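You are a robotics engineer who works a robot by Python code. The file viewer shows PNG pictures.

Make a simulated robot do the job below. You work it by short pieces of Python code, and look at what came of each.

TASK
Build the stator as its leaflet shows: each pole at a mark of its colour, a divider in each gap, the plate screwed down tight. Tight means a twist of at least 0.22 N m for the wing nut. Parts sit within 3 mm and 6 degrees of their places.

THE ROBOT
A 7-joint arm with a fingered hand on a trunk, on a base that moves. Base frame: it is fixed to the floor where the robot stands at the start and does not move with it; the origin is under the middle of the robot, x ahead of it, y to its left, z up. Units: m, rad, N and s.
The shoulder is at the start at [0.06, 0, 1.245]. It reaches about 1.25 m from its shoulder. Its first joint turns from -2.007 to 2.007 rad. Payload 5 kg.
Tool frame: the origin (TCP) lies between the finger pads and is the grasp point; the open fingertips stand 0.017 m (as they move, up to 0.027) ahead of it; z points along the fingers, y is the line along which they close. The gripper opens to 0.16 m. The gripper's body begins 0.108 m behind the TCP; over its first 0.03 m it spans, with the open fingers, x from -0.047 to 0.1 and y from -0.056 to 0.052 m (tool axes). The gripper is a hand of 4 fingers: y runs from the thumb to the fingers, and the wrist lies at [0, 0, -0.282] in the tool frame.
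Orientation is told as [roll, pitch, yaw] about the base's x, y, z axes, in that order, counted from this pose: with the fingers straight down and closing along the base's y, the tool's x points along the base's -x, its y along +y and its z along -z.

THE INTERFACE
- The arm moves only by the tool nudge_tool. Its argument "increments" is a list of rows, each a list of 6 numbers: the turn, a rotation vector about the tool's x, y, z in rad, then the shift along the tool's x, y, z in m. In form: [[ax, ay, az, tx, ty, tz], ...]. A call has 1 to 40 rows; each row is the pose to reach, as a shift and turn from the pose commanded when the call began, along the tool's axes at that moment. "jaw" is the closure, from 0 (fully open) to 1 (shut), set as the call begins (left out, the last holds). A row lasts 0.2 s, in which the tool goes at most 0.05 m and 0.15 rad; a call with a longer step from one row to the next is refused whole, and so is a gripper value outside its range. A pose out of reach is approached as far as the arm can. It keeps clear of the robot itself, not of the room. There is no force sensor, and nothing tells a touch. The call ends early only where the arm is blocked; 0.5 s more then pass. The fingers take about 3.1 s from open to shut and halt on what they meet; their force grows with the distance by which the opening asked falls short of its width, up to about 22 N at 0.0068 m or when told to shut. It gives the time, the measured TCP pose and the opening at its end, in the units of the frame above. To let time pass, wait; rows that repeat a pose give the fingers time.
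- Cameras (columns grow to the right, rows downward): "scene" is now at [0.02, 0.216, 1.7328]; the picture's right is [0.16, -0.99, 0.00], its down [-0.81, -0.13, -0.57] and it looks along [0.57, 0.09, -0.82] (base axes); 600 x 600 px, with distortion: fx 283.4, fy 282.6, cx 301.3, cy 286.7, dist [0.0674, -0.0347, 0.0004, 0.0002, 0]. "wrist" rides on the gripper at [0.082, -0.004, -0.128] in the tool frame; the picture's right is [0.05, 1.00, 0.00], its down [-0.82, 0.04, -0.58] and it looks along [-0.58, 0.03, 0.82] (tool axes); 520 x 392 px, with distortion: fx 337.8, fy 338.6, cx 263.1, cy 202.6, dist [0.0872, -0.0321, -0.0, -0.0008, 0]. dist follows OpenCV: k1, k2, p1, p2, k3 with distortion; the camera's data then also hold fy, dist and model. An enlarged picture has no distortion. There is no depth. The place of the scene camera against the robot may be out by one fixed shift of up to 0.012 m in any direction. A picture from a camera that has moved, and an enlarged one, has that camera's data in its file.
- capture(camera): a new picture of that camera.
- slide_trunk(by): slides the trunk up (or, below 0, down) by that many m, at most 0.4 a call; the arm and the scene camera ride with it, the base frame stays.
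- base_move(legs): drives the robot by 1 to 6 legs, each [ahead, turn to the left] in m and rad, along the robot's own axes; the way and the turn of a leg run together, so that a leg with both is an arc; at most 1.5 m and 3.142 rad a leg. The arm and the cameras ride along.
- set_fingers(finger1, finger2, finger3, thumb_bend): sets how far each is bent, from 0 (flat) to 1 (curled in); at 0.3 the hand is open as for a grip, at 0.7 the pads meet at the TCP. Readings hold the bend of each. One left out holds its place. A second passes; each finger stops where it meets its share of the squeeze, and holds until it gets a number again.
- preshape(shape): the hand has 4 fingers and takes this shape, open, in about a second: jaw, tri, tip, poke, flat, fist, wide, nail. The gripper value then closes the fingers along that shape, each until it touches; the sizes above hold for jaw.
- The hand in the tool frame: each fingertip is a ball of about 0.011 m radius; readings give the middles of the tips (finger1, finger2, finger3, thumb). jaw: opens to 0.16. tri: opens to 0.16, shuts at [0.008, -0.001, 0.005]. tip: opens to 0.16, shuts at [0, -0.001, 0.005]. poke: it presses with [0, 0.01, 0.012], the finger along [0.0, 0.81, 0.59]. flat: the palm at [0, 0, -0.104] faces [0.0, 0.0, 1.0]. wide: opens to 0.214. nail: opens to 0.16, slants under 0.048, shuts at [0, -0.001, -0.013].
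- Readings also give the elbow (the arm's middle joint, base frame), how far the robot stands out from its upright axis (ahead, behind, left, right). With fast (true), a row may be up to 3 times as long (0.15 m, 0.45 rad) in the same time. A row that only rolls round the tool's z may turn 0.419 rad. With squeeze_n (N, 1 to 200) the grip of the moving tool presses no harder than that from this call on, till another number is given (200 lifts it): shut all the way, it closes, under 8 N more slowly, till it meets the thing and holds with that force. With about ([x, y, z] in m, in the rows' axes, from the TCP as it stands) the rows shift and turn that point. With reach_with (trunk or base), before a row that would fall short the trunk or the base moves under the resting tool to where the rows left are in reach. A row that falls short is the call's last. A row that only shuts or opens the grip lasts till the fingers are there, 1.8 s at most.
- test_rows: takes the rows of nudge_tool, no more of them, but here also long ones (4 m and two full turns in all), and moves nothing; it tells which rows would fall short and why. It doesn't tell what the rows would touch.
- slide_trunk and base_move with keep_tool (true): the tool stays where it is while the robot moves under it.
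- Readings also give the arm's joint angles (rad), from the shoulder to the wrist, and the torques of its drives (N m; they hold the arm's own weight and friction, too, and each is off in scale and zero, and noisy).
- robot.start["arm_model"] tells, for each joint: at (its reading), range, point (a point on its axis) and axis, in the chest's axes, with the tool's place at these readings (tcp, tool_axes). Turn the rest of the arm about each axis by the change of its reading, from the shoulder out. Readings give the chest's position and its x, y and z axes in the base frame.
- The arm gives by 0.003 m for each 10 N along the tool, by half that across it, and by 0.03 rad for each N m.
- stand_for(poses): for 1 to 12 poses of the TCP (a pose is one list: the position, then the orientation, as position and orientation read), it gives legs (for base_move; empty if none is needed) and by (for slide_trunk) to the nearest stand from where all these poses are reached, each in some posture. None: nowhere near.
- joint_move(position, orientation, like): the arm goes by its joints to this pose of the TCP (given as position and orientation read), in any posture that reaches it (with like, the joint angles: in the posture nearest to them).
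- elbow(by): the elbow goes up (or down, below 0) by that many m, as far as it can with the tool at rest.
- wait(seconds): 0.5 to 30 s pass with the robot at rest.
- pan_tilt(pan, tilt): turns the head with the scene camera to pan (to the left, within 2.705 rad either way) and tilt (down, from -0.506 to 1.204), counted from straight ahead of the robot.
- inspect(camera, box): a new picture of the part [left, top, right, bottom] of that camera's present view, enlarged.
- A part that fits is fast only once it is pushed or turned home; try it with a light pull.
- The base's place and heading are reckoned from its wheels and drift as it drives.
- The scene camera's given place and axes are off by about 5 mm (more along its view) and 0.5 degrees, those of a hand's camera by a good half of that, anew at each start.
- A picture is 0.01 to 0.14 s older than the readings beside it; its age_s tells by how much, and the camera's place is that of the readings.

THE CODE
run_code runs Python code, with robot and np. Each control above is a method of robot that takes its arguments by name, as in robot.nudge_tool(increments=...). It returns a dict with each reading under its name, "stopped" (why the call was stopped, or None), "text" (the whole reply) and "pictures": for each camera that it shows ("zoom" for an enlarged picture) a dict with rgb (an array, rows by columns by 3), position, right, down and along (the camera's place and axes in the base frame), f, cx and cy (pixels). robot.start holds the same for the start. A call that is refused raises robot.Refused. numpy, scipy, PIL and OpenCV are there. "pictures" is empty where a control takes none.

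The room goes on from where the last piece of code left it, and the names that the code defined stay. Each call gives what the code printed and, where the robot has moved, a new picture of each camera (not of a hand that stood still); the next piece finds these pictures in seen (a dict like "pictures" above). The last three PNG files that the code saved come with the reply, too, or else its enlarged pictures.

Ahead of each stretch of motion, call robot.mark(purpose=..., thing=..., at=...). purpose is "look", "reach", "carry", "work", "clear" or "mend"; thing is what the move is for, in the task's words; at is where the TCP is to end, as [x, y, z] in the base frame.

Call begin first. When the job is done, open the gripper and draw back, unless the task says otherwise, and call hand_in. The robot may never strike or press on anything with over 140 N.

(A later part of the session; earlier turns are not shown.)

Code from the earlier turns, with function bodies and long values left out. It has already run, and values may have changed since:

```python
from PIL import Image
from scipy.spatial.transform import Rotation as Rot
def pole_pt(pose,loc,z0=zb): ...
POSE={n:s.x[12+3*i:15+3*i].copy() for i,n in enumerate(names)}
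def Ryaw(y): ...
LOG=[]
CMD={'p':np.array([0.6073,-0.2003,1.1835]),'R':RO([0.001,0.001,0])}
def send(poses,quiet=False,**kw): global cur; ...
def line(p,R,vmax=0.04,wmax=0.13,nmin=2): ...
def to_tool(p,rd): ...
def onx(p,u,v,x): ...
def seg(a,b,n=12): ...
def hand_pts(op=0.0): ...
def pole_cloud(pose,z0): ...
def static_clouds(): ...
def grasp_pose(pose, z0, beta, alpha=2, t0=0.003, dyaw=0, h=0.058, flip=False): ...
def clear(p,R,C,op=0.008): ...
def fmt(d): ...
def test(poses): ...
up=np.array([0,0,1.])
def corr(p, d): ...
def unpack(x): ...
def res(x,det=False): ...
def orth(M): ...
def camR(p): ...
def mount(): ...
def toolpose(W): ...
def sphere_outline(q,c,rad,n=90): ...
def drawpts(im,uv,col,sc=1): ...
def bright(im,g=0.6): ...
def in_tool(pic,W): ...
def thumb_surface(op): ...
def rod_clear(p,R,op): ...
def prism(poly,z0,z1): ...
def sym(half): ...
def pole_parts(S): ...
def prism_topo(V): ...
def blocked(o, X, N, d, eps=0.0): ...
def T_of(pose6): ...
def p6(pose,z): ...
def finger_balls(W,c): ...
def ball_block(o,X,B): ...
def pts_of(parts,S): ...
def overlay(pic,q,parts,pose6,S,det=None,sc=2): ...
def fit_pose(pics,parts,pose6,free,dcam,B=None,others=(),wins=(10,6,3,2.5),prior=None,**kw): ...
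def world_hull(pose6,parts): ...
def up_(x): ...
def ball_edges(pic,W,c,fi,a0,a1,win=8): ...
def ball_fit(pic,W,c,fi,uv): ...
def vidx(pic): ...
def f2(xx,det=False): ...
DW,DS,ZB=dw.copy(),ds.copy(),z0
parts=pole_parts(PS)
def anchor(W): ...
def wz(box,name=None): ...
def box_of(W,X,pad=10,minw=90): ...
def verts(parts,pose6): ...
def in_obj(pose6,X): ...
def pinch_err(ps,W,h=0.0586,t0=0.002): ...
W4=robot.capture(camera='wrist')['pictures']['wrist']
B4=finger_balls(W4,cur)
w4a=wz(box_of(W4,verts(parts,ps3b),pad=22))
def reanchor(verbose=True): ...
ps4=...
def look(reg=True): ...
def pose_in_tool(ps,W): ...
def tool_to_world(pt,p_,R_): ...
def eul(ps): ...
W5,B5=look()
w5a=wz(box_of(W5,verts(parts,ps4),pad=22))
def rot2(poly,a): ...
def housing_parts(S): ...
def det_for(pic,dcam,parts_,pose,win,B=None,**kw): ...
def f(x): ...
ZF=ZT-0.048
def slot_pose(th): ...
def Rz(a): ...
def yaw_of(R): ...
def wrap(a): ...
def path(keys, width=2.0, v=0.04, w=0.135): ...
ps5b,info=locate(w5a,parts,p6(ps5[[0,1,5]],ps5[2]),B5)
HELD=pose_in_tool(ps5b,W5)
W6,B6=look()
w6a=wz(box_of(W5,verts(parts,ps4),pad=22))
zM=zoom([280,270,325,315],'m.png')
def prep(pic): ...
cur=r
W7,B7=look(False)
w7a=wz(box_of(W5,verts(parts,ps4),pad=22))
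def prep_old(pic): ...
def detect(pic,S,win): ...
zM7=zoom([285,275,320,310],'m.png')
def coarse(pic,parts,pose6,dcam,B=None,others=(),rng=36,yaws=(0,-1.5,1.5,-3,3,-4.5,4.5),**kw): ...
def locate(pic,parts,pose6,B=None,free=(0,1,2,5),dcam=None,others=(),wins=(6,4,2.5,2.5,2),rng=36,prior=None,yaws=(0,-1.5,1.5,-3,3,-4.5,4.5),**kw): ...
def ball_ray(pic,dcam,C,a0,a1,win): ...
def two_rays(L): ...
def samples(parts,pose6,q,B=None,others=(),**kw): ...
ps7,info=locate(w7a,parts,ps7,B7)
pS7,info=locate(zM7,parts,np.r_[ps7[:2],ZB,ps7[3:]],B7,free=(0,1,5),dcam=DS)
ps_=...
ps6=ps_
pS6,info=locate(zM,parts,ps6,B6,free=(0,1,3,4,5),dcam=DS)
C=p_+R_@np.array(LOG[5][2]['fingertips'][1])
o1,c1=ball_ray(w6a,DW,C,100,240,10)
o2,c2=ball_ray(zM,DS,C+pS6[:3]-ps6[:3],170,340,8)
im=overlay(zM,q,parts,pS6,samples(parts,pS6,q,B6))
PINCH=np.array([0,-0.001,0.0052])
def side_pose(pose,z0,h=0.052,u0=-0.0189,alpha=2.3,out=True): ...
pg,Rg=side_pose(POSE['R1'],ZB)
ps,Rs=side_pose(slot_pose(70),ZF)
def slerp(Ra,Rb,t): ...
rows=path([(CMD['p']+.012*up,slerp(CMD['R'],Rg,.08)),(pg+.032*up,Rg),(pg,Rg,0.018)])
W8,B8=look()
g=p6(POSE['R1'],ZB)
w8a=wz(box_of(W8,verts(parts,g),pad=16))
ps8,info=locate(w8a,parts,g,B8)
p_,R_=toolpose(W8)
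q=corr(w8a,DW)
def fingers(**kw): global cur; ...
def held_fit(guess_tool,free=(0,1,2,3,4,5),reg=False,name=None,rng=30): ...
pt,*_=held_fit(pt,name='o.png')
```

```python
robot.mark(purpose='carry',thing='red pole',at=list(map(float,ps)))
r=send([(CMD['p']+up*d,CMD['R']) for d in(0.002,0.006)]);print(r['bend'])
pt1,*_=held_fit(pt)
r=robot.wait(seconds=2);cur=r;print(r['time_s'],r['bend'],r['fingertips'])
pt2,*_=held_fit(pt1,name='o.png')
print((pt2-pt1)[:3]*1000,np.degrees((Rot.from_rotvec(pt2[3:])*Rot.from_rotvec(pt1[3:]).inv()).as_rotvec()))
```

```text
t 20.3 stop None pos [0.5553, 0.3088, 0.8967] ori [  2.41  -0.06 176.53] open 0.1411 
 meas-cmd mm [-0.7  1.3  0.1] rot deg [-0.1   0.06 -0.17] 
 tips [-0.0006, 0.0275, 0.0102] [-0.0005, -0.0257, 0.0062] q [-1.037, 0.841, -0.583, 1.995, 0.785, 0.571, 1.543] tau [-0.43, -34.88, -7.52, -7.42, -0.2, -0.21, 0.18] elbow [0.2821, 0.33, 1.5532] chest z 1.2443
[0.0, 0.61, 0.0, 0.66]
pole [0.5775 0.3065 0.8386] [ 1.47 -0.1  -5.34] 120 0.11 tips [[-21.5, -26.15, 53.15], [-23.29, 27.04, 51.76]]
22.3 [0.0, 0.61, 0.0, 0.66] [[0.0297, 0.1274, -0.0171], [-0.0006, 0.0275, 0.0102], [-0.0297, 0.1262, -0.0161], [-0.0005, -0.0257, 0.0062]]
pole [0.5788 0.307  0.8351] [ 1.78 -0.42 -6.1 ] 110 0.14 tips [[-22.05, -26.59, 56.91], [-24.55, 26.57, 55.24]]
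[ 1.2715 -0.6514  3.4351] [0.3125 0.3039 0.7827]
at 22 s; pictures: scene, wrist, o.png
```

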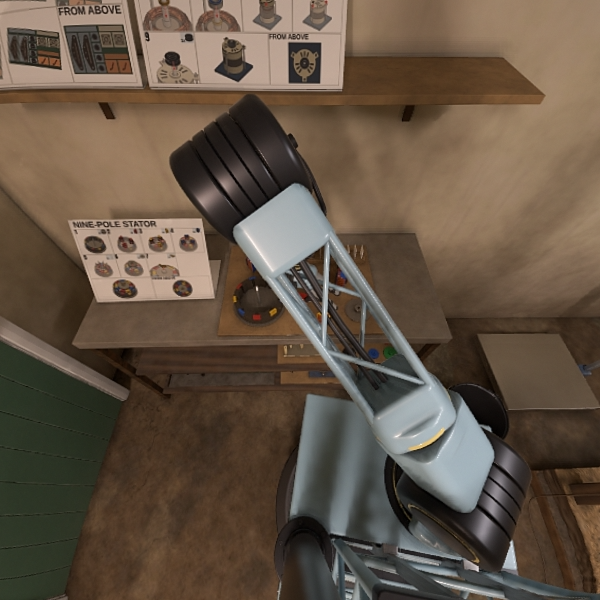

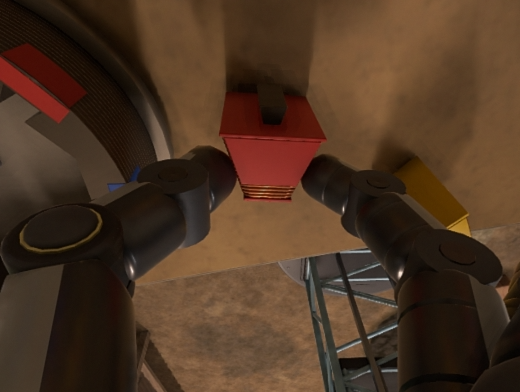

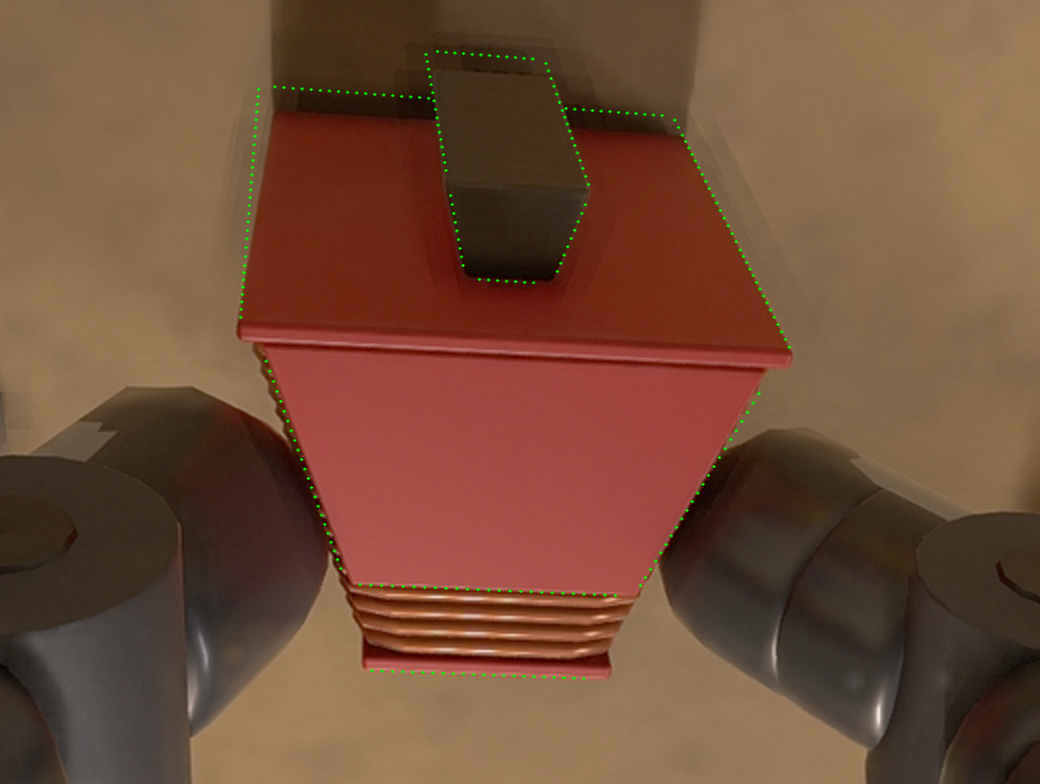

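```python
def score(pic,parts,ps_,dcam,B):
    q=corr(pic,dcam);S=samples(parts,ps_,q,B)
    if len(S)<10: return 0
    uv,n,ok,w=detect(pic,S,2.5);d=np.abs(((uv-np.array([s_[6:8] for s_ in S]))*n).sum(1))
    return float((ok*(d<1.3)*w).sum()/len(S))
def spin(ps_,rv_local,c_local):
    R,t=T_of(ps_);G=Rot.from_rotvec(rv_local).as_matrix();c=np.array(c_local);return np.r_[t+R@(c-G@c),Rot.from_matrix(R@G).as_rotvec()]
def locate6(pic,g,B,tilts=(0,-3,3,-6,6),dcam=None,rng=30,axis=1,pa=None,c=(-.015,0,.055),good=.8):
    dcam=DW if dcam is None else dcam;pa=parts if pa is None else pa;best=(-1,)
    for tl in tilts:
        rv=np.zeros(3);rv[axis]=np.radians(tl)
        try: ps_,info=locate(pic,pa,spin(g,rv,c),B,free=(0,1,2,3,4,5),dcam=dcam,rng=rng,yaws=(0,-2,2))
        except Exception as e: continue
        sc=score(pic,pa,ps_,dcam,B)
        if sc>best[0]: best=(sc,ps_,info)
        if sc>good: break
    best[2]['score']=round(best[0],2);return best[1],best[2]
def held_fit(guess_tool,reg=False,name=None,rng=30,**kw):
    W,B=look(reg);g=tool_to_world(guess_tool,*toolpose(W));pic=wz(box_of(W,verts(parts,g),pad=14))
    ps_,info=locate6(pic,g,B,rng=rng,**kw);pt=pose_in_tool(ps_,W)
    tips=np.array(cur['fingertips'])[[1,3]]*[0,1,1]
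    print('pole',ps_[:3],eul(ps_),info['n'],info['med'],info['score'],'tips',np.round(in_obj(pt,tips)*1000,2).tolist())
    if name: q=corr(pic,DW);Image.fromarray(overlay(pic,q,parts,ps_,samples(parts,ps_,q,B))).save(name)
    return pt,ps_,W,B,pic
pt3,ps9,W9,B9,pic9=held_fit(pt2,name='o.png')
print(verts(parts,ps9)[:,2].min()-ZB)
```

```text
pole [0.576  0.3059 0.8335] [ 0.32  1.82 -4.81] 155 0.11 0.7 tips [[-22.02, -26.29, 53.0], [-23.38, 27.03, 54.42]]
1.2649448507429106e-05
at 22 s; pictures: o.png
```

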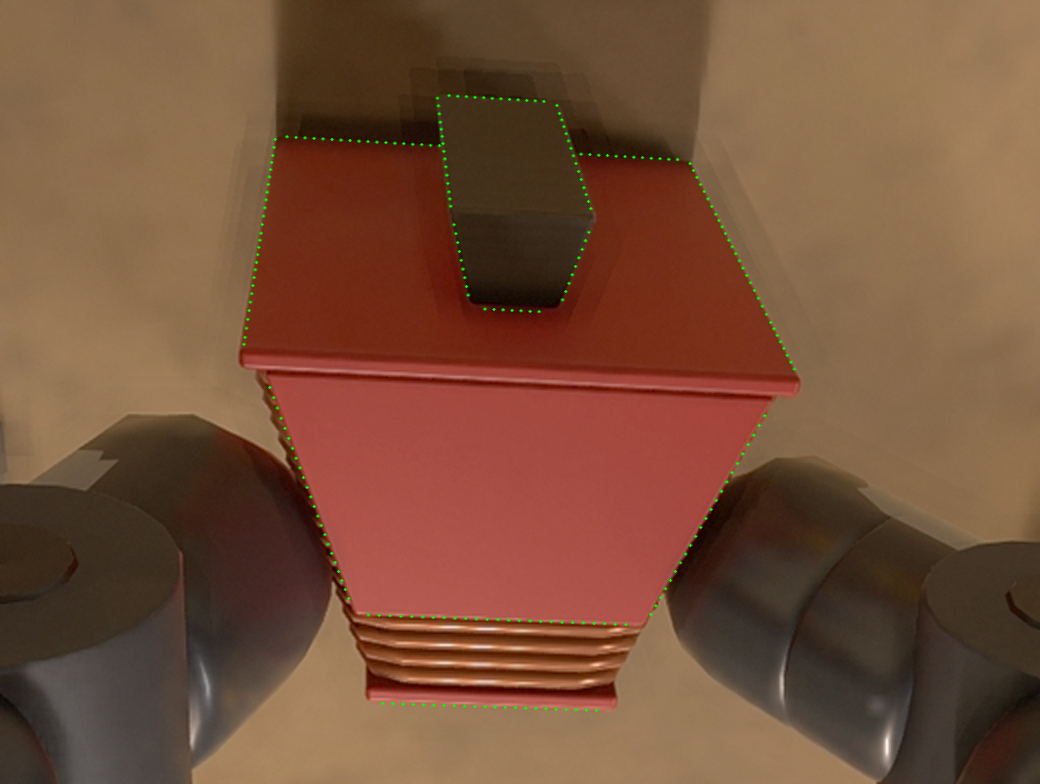

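```python
import glob,os
fs=sorted(glob.glob('*_zoom.png'));print(fs[-8:],sorted(os.listdir('.'))[-40:])
im=Image.open(fs[-1]);print(im.info)
```

```text
[] ['L.png', 'R1.png', 'Y1.png', 'Y3.png', 'a.png', 'b.png', 'c.png', 'd.png', 'e.png', 'f.png', 'g.png', 'h.png', 'i.png', 'j.png', 'k.png', 'l1.png', 'l2.png', 'l3.png', 'leaf.png', 'm.png', 'now.json', 'o.png', 'o2.png', 'parts.png', 'pics', 'printed.txt', 'top.png', 'w.png', 'w1a.png', 'w1b.png', 'w1c.png', 'w2.png', 'w2a.png', 'w2b.png', 'w2c.png', 'w2d.png', 'w2e.png', 'w2f.png', 'w2k.png', 'w6z.png']
Traceback (most recent call last):
  File "code48", line 4, in <module>
    im=Image.open(fs[-1]);print(im.info)
                  ~~^^^^
IndexError: list index out of range
at 22 s; pictures: none, as the robot has not moved
```

```python
fs=sorted(glob.glob('pics/*_zoom.png'));print(fs[-8:])
im=Image.open(fs[-1]);print(im.info)
```

```text
['pics/080_zoom.png', 'pics/082_zoom.png', 'pics/086_zoom.png', 'pics/089_zoom.png', 'pics/092_zoom.png', 'pics/096_zoom.png', 'pics/099_zoom.png', 'pics/102_zoom.png']
{}
at 22 s; pictures: none, as the robot has not moved
```

```python
g=tool_to_world(pt,*toolpose(W9));picL=dict(wz(box_of(W9,verts(parts,g),pad=14)));picL['rgb']=np.array(Image.open('pics/096_zoom.png').convert('RGB'))
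psL,info=locate6(picL,g,B9,good=.9);print(psL[:3],eul(psL),info,verts(parts,psL)[:,2].min()-ZB)
tips=np.array(cur['fingertips'])[[1,3]]*[0,1,1];print(in_obj(pose_in_tool(psL,W9),tips)*1000)
print('closed',in_obj(pt,tips)*1000,eul(tool_to_world(pt,*toolpose(W9))))
q=corr(picL,DW);Image.fromarray(overlay(picL,q,parts,psL,samples(parts,psL,q,B9))).save('o.png')
Image.fromarray(np.hstack([bright(np.array(Image.open('pics/%s_zoom.png'%k).convert('RGB'))) for k in('092','096')])).save('o2.png')
```

```text
[0.576  0.306  0.8336] [ 0.28  1.77 -4.81] {'n': 162, 'med': 0.13, 'inl': 0.98, 'sd': array([0.06, 0.07, 0.18, 1.72, 1.92, 2.48]), 'score': 0.7} 0.0001762751954104136
[[-21.9319 -26.4822  52.8541]
 [-23.292   26.8305  54.317 ]]
closed [[-18.9992 -26.9497  47.5703]
 [-19.3899  26.3963  48.106 ]] [ 1.32 -0.55 -3.84]
at 22 s; pictures: o.png, o2.png
```

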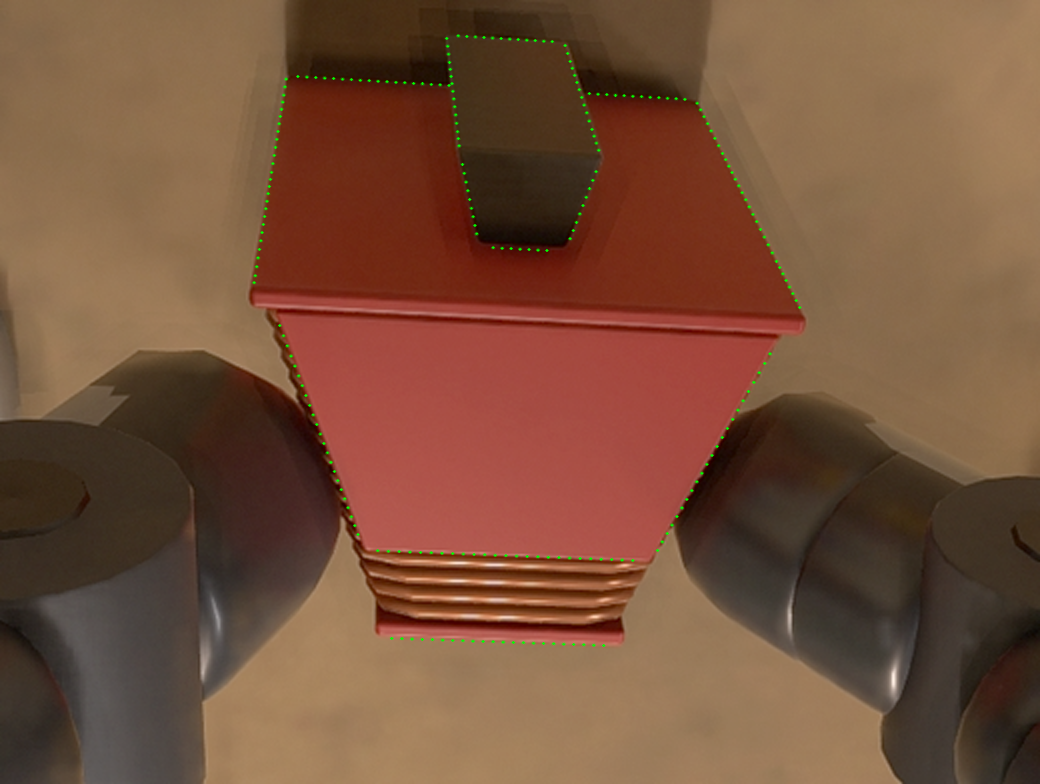

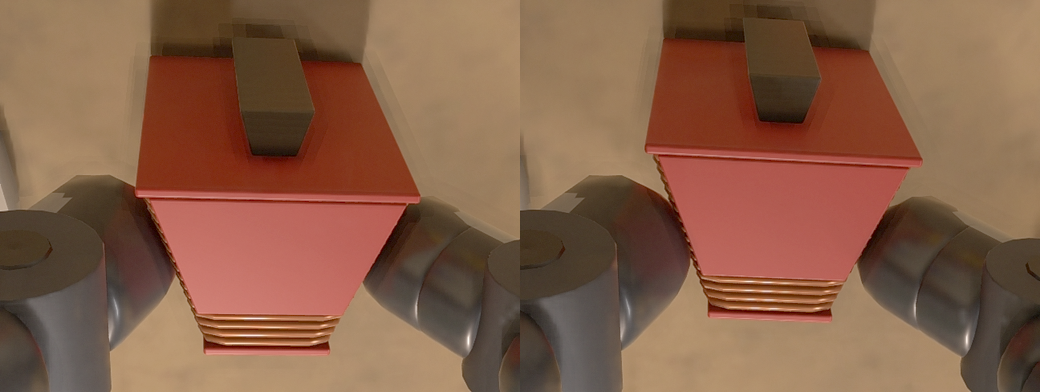

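```python
robot.mark(purpose='mend',thing='red pole',at=list(map(float,pg)))
fingers(finger2=0.575,thumb_bend=0.625)
pt4,ps10,W10,B10,_=held_fit(pt3,tilts=(-2,0,2))
# centre the tips on the standing pole, 50 mm up
p_,R_=toolpose(W10);tips=np.array(cur['fingertips'])[[1,3]]*[0,1,1]
want=pole_pt([ps10[0],ps10[1],np.radians(eul(ps10)[2])],[-0.0175,0,0.050],ps10[2])[0]
dy=wrap(np.radians(eul(ps10)[2])+np.pi-yaw_of(R_));e=want-(p_+R_@np.array([0,0.0005,0.008]));print(e*1000,np.degrees(dy))
Rn=Rz(dy)@CMD['R']@Rot.from_rotvec([np.radians(-1.5),0,0]).as_matrix()
r=send([(CMD['p']+e*.5,slerp(CMD['R'],Rn,.5)),(CMD['p']+e,Rn)],squeeze_n=200)
pt5,*_=held_fit(pose_in_tool(ps10,{**W10,'position':W10['position']+e}),name='o.png')
```

```text
t 23.6 bend [0.0, 0.58, 0.0, 0.62] open 0.145 [[0.0297, 0.1274, -0.0171], [-0.0001, 0.0353, 0.0066], [-0.0297, 0.1262, -0.0161], [0.0, -0.0293, 0.0036]]
pole [0.5758 0.3057 0.8339] [ 0.17 -0.12 -4.9 ] 193 0.15 0.77 tips [[-19.7, -34.01, 57.25], [-21.4, 30.64, 57.35]]
[ 3.1729 -0.7965 -4.2514] -1.5086864380866531
t 24.3 stop None pos [0.5592, 0.3079, 0.8929] ori [  3.55   0.   175.21] open 0.1449 
 meas-cmd mm [0.  1.2 0.6] rot deg [ 0.25 -0.02  0.02] 
 tips [0.0002, 0.036, 0.0074] [0.0, -0.0293, 0.0036] q [-1.054, 0.862, -0.602, 1.977, 0.777, 0.583, 1.583] tau [0.36, -37.02, -6.67, -7.04, -0.29, 0.09, 0.04] elbow [0.279, 0.3393, 1.5445] chest z 1.2443
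pole [0.5765 0.306  0.833 ] [-0.23 -0.27 -5.38] 189 0.15 0.74 tips [[-17.05, -34.96, 54.15], [-17.72, 30.45, 54.08]]
at 24 s; pictures: scene, wrist, o.png
```

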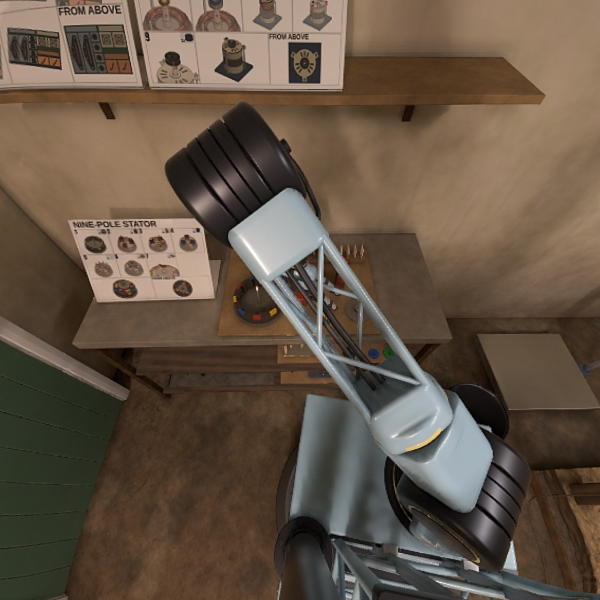

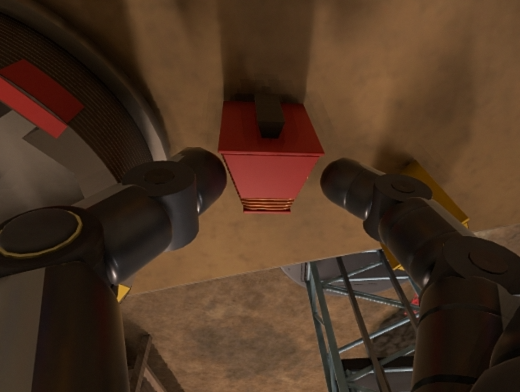

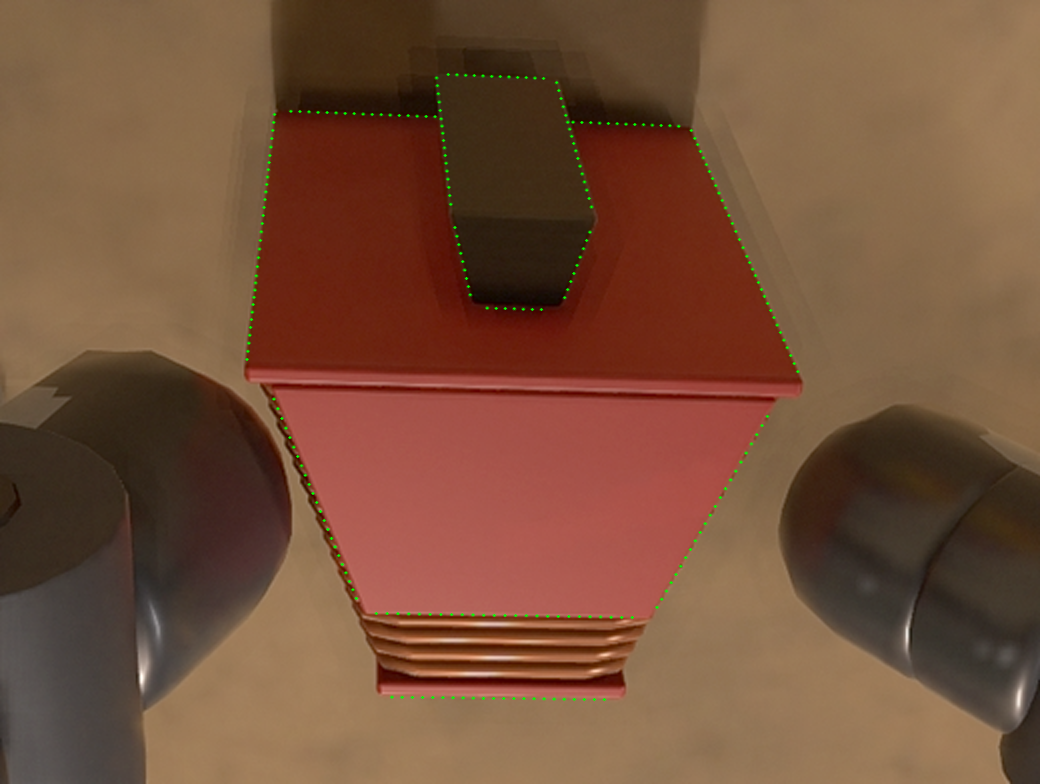

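```python
fingers(finger2=0.65,thumb_bend=0.675)
pt6,*_=held_fit(pt5,name='o.png')
```

```text
t 25.6 bend [0.0, 0.57, 0.0, 0.66] open 0.1328 [[0.0297, 0.1274, -0.0171], [-0.0002, 0.0349, 0.0087], [-0.0297, 0.1262, -0.0161], [0.0003, -0.0172, 0.0023]]
pole [0.5753 0.2959 0.8264] [-1.14  4.49 -3.69] 69 0.09 0.31 tips [[-21.49, -26.6, 56.19], [-20.74, 25.73, 60.22]]
at 26 s; pictures: scene, wrist, o.png
```

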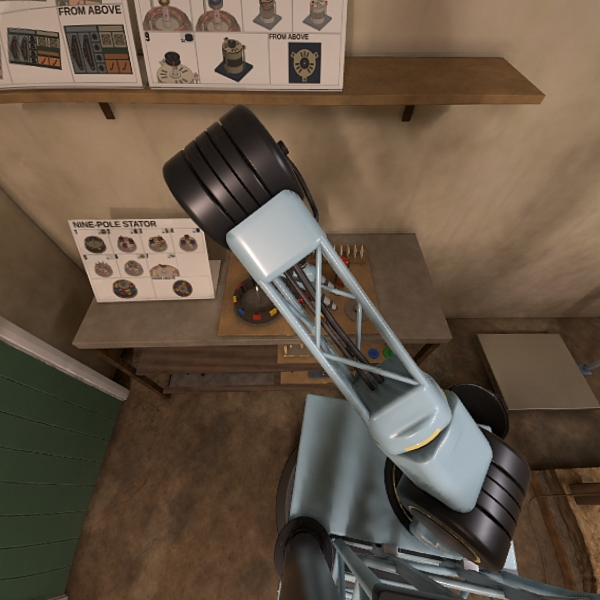

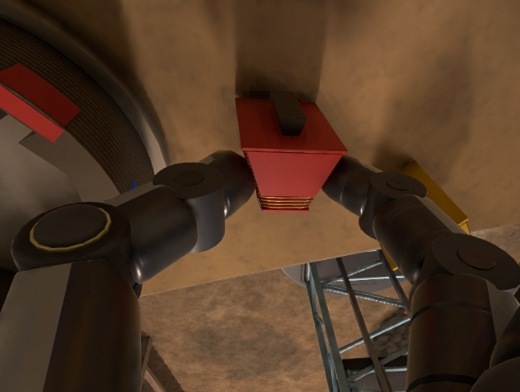

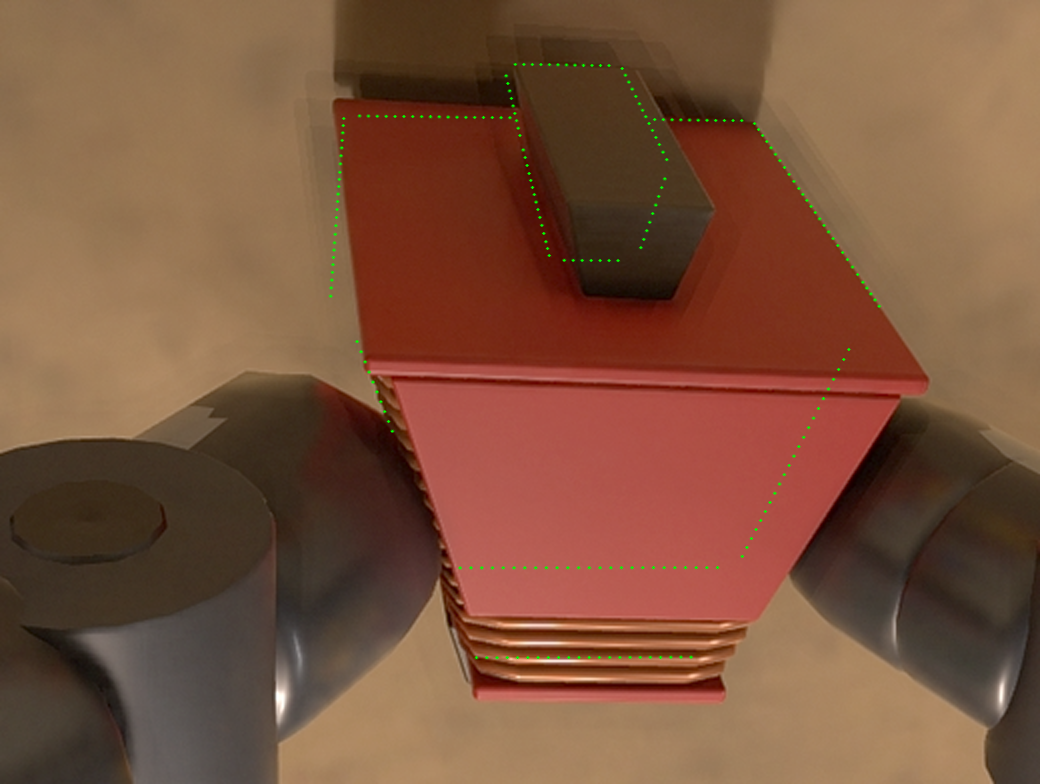

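```python
g=pt5.copy();g[1]+=0.008
pt6,*_=held_fit(g,name='o.png',rng=45)
robot.mark(purpose='carry',thing='red pole',at=list(map(float,ps)))
r=send([(CMD['p']+up*d,CMD['R']) for d in(0.002,0.006)]);print(r['bend'])
pt7,ps_,*_=held_fit(pt6,name='o2.png',rng=45);print('lowest',verts(parts,ps_)[:,2].min()-ZB)
```

```text
pole [0.5785 0.2968 0.8331] [ 2.87 -0.27 -7.52] 181 0.07 0.7 tips [[-18.08, -25.16, 52.97], [-20.6, 27.27, 53.26]]
t 26.5 stop None pos [0.56, 0.3073, 0.8996] ori [  3.61   0.11 175.27] open 0.1371 
 meas-cmd mm [0.8 0.6 1.3] rot deg [ 0.18 -0.13  0.08] 
 tips [0.0003, 0.0283, 0.0085] [0.0003, -0.0211, 0.006] q [-1.073, 0.862, -0.63, 1.979, 0.794, 0.6, 1.571] tau [0.2, -35.03, -6.76, -8.61, -0.04, -0.12, 0.12] elbow [0.2736, 0.3414, 1.5459] chest z 1.2455
[0.0, 0.61, 0.0, 0.68]
pole [0.5819 0.2994 0.8354] [-1.23  4.17 -7.99] 115 0.16 0.58 tips [[-26.48, -24.95, 53.84], [-29.14, 24.44, 54.04]]
lowest 0.0016428415359077686
at 27 s; pictures: scene, wrist, o.png, o2.png
```

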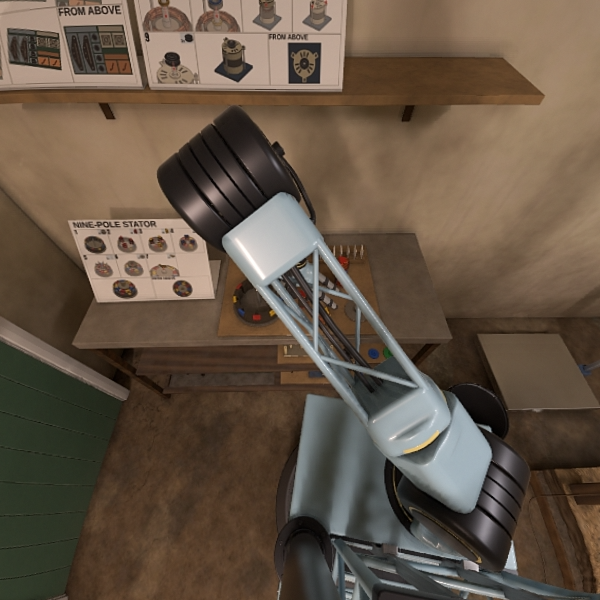

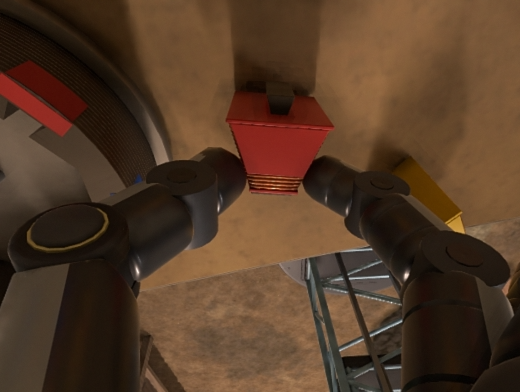

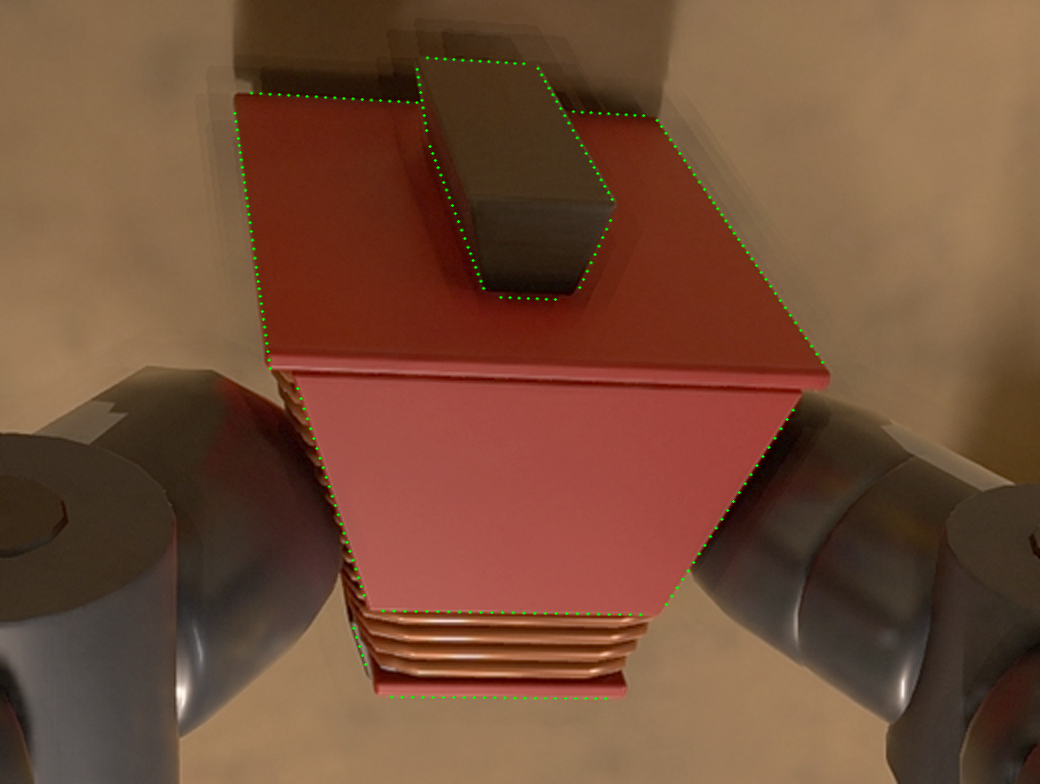

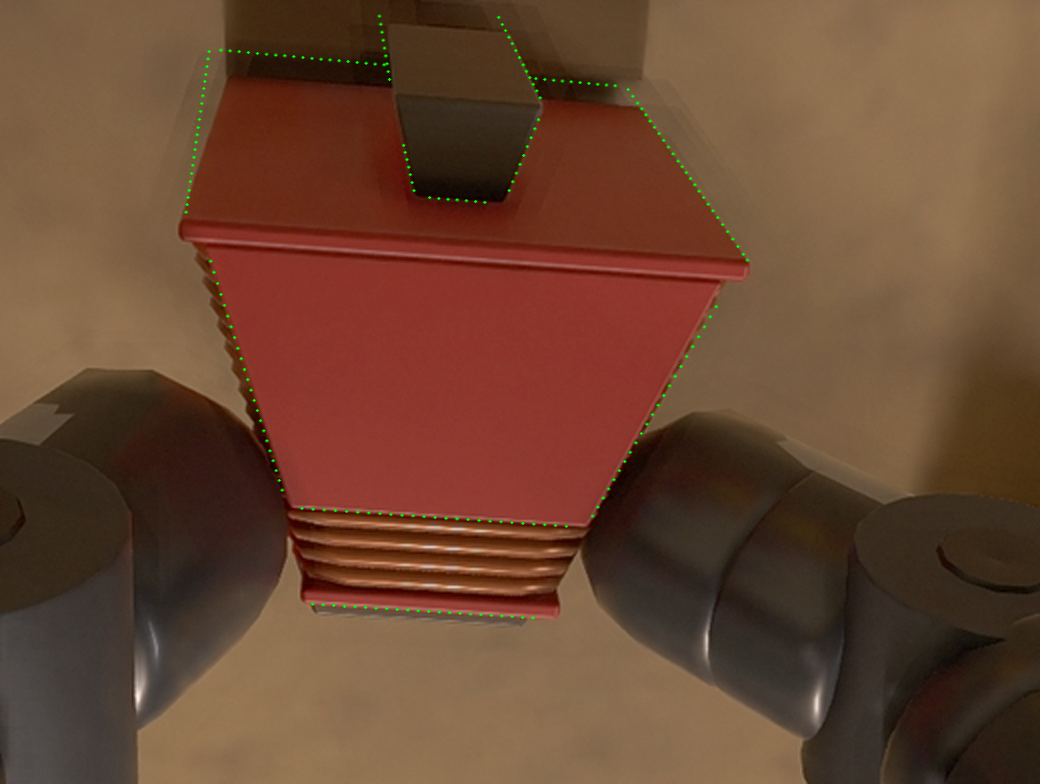

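```python
pt8,ps11,W11,B11,pic11=held_fit(pt7,name='o.png',rng=40,tilts=(5,3,7,0),good=.72);print('lowest',verts(parts,ps11)[:,2].min()-ZB)
print(cur['bend'],cur['fingertips'])
```

```text
pole [0.579  0.2978 0.8343] [-3.24  6.49 -6.81] 171 0.13 0.77 tips [[-26.56, -24.42, 53.36], [-28.17, 24.98, 55.31]]
lowest -0.0003007131815232489
[0.0, 0.61, 0.0, 0.68] [[0.0297, 0.1274, -0.0171], [0.0003, 0.0283, 0.0085], [-0.0297, 0.1262, -0.0161], [0.0003, -0.0211, 0.006]]
at 27 s; pictures: o.png
```

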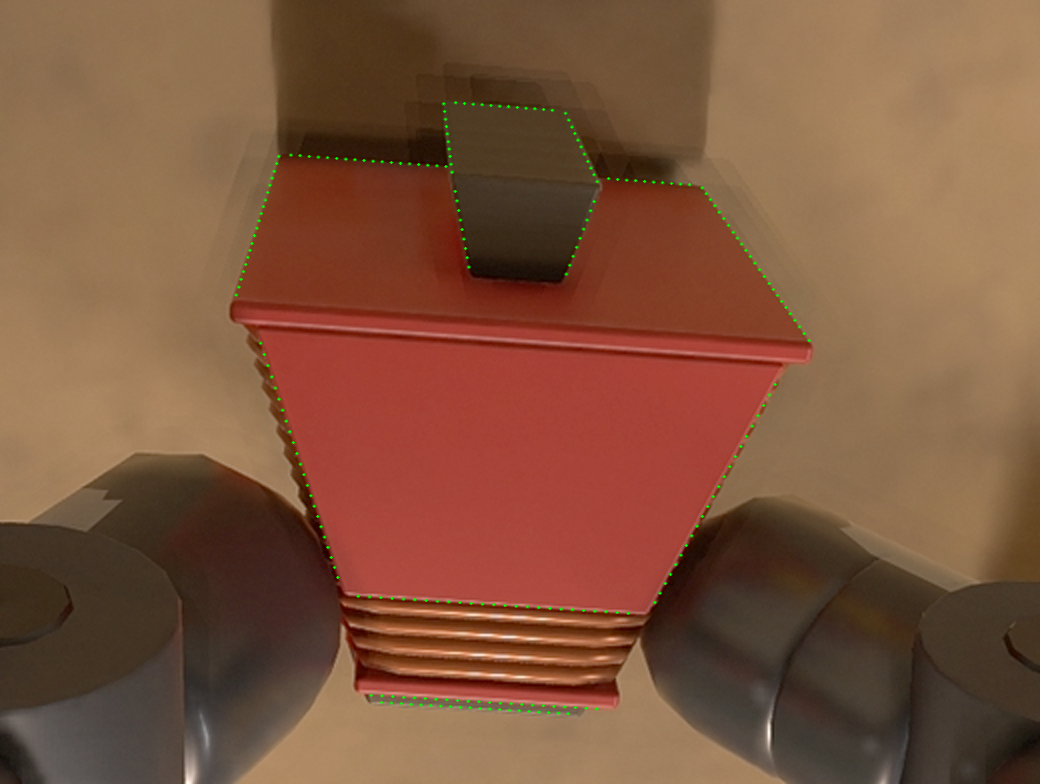

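```python
# where the pole will stand once it has settled back on its lowest corner
V=verts(parts,ps11);c=V[V[:,2].argmin()];loc=in_obj(ps11,c)[0];a=np.radians(eul(ps11)[2])
guess=np.array([*(c[:2]-(Rz(a)@loc)[:2]),a]);p_,R_=toolpose(W11);off=CMD['p']-p_
pg,Rg=side_pose(guess,c[2],h=0.050,u0=-0.020);pg=pg+off;print(guess,(pg-CMD['p'])*1000)
robot.mark(purpose='mend',thing='red pole',at=list(map(float,pg)))
r=send([(CMD['p'],CMD['R']),(CMD['p']+(pg-CMD['p'])*.3,slerp(CMD['R'],Rg,.3)),(CMD['p']+(pg-CMD['p'])*.8,slerp(CMD['R'],Rg,.8)),(pg,Rg)],jaw=0.735,squeeze_n=7.5)
W12,B12=look()
pt9,ps12,*_=held_fit(pose_in_tool(p6(guess,c[2])+np.r_[off,0,0,0],{**W12,'position':W12['position']+CMD['p']-toolpose(W12)[0]}),name='o.png',tilts=(0,),rng=45)
```

```text
[ 0.5788  0.2978 -0.1189] [  0.095   -8.2972 -10.0014]
t 28.9 stop None pos [0.5589, 0.2987, 0.8885] ori [  2.35  -0.06 173.49] open 0.0424 
 meas-cmd mm [-0.4  0.3  0.2] rot deg [-0.04  0.06  0.3 ] 
 tips [-0.0003, 0.0319, 0.0068] [-0.0002, -0.0344, 0.004] q [-1.035, 0.862, -0.599, 1.995, 0.831, 0.574, 1.545] tau [0.48, -36.83, -6.6, -6.76, -0.11, 0.0, 0.15] elbow [0.2875, 0.3289, 1.5457] chest z 1.2455
pole [0.584  0.3008 0.8332] [ 0.06 -0.14 -3.45] 158 0.18 0.61 tips [[-26.82, -34.88, 49.03], [-23.32, 31.39, 48.84]]
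at 29 s; pictures: scene, wrist, o.png
```

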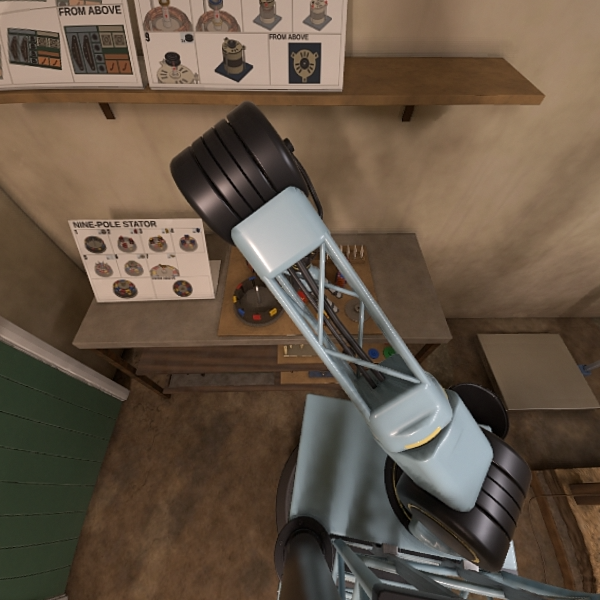

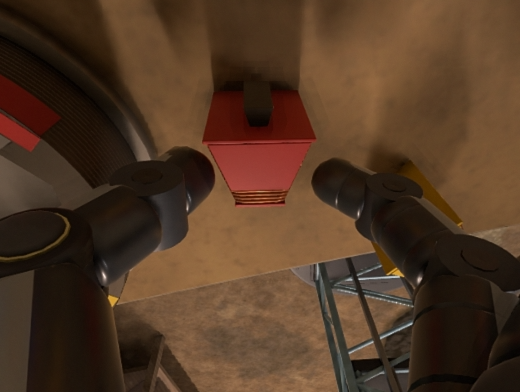

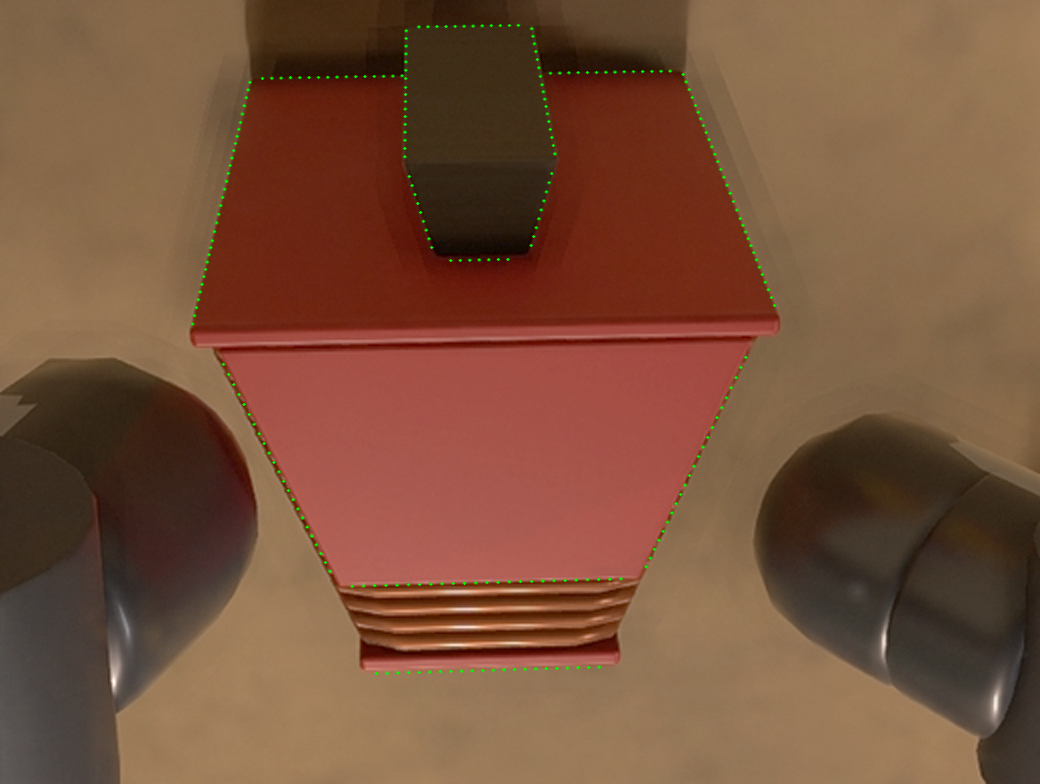

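```python
def goto_rel(W,pT,RT):
    # pT,RT: wanted tool pose in the frame of picture W's reading; returns the pose to command
    p_,R_=toolpose(W);return CMD['p']+(pT-p_),RT@R_.T@CMD['R']
W12,B12=look(False)
pg,Rg=goto_rel(W12,*side_pose([ps12[0],ps12[1],np.radians(eul(ps12)[2])],ps12[2],h=0.050,u0=-0.019))
robot.mark(purpose='mend',thing='red pole',at=list(map(float,pg)))
r=send([((CMD['p']+pg)/2,slerp(CMD['R'],Rg,.5)),(pg,Rg)])
W13,B13=look();pt10,ps13,*_=held_fit(pose_in_tool(ps12,W13),tilts=(0,),rng=45)
r=send([(pg,Rg)]*2,jaw=1.0,squeeze_n=7.5);print(r['bend'])
pt11,ps14,*_=held_fit(pt10,name='o.png',rng=45,good=.7)
```

```text
t 29.5 stop None pos [0.5646, 0.2995, 0.8896] ori [  2.01  -0.17 176.41] open 0.0424 
 meas-cmd mm [-1.  -0.5  0.4] rot deg [0.1  0.24 0.2 ] 
 tips [-0.0003, 0.0319, 0.0068] [-0.0002, -0.0344, 0.004] q [-1.016, 0.86, -0.586, 1.984, 0.819, 0.574, 1.499] tau [-0.15, -35.68, -6.45, -6.69, -0.13, 0.12, 0.07] elbow [0.2934, 0.3317, 1.544] chest z 1.2455
pole [0.5847 0.3014 0.8337] [ 0.04 -0.04 -3.05] 156 0.13 0.65 tips [[-19.91, -34.01, 49.77], [-19.24, 32.34, 50.17]]
t 31.3 stop None pos [0.5641, 0.2998, 0.8892] ori [  2.01  -0.29 176.3 ] open 0.0301 
 meas-cmd mm [-1.5 -0.2 -0. ] rot deg [0.1  0.35 0.08] 
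 tips [-0.0003, 0.0245, 0.006] [0.0009, -0.0287, 0.0038] q [-1.016, 0.86, -0.585, 1.984, 0.82, 0.572, 1.501] tau [-0.52, -36.08, -7.76, -7.52, -0.26, 0.02, 0.21] elbow [0.2934, 0.3317, 1.544] chest z 1.2455
[0.17, 0.63, 0.17, 0.62]
pole [0.5842 0.3008 0.8337] [ 0.14 -0.05 -3.9 ] 173 0.18 0.74 tips [[-19.56, -25.91, 49.98], [-19.71, 27.34, 50.17]]
at 31 s; pictures: scene, wrist, o.png
```

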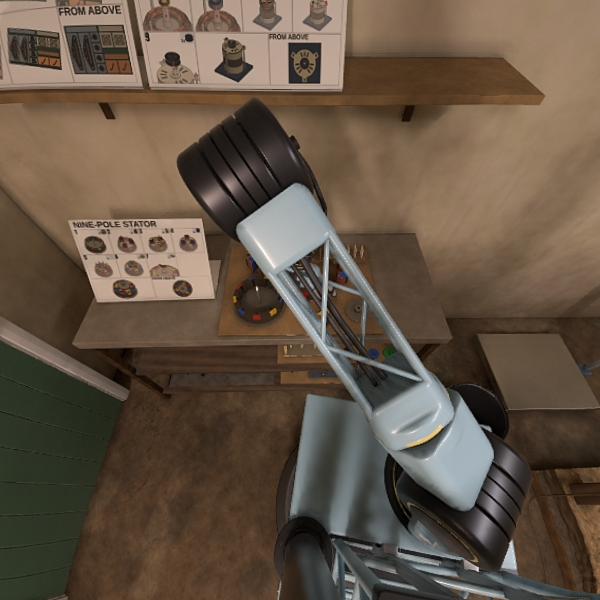

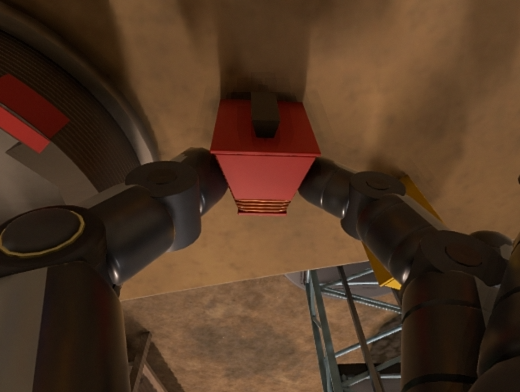

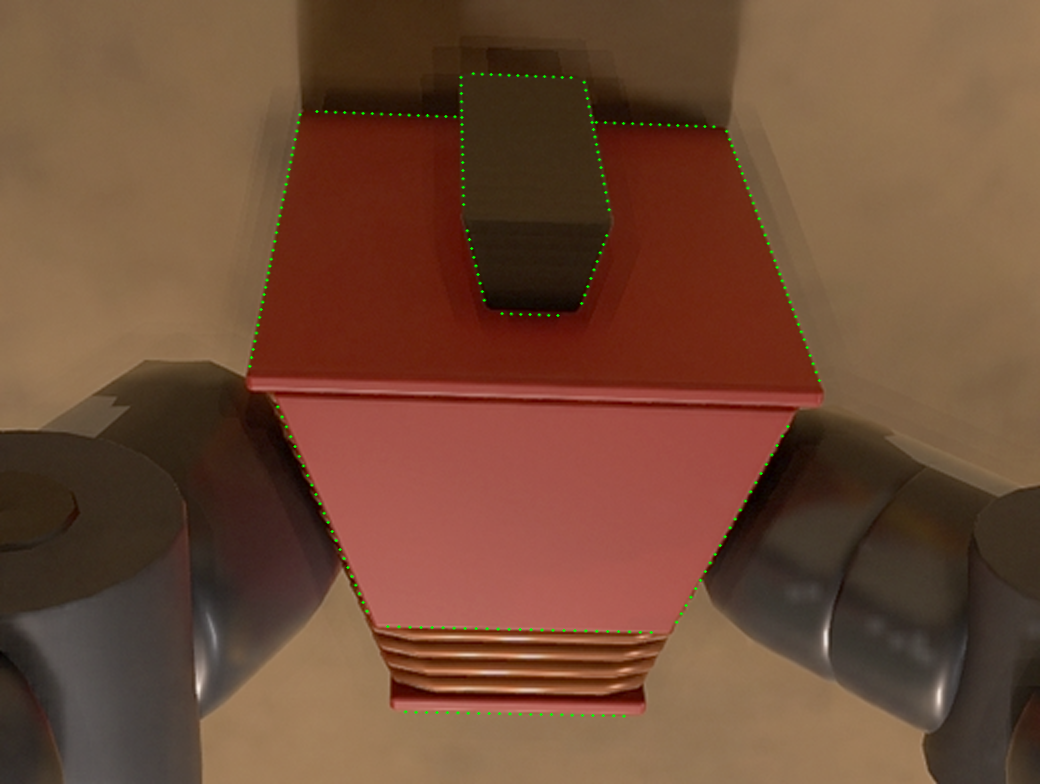

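```python
robot.mark(purpose='carry',thing='red pole',at=list(map(float,ps)))
r=send([(CMD['p']+up*d,CMD['R']) for d in(0.002,0.006)]);print(r['bend'])
pt12,ps15,*_=held_fit(pt11,name='o.png',rng=45,good=.7);print('lowest',verts(parts,ps15)[:,2].min()-ZB)
```

```text
t 32.2 stop None pos [0.5645, 0.2981, 0.8947] ori [  2.01  -0.29 176.3 ] open 0.0274 
 meas-cmd mm [-1.1 -1.9 -0.5] rot deg [0.1  0.35 0.08] 
 tips [0.0, 0.0216, 0.0055] [-0.0003, -0.0251, 0.0041] q [-1.019, 0.852, -0.592, 1.986, 0.812, 0.579, 1.503] tau [0.34, -36.16, -7.58, -6.96, -0.02, 0.09, 0.19] elbow [0.2886, 0.3268, 1.5448] chest z 1.2455
[0.22, 0.64, 0.22, 0.63]
pole [0.5857 0.3001 0.8335] [ 0.13  7.32 -4.62] 149 0.2 0.78 tips [[-26.73, -23.44, 53.13], [-27.49, 23.27, 52.65]]
lowest 0.00013472911341116944
at 32 s; pictures: scene, wrist, o.png
```

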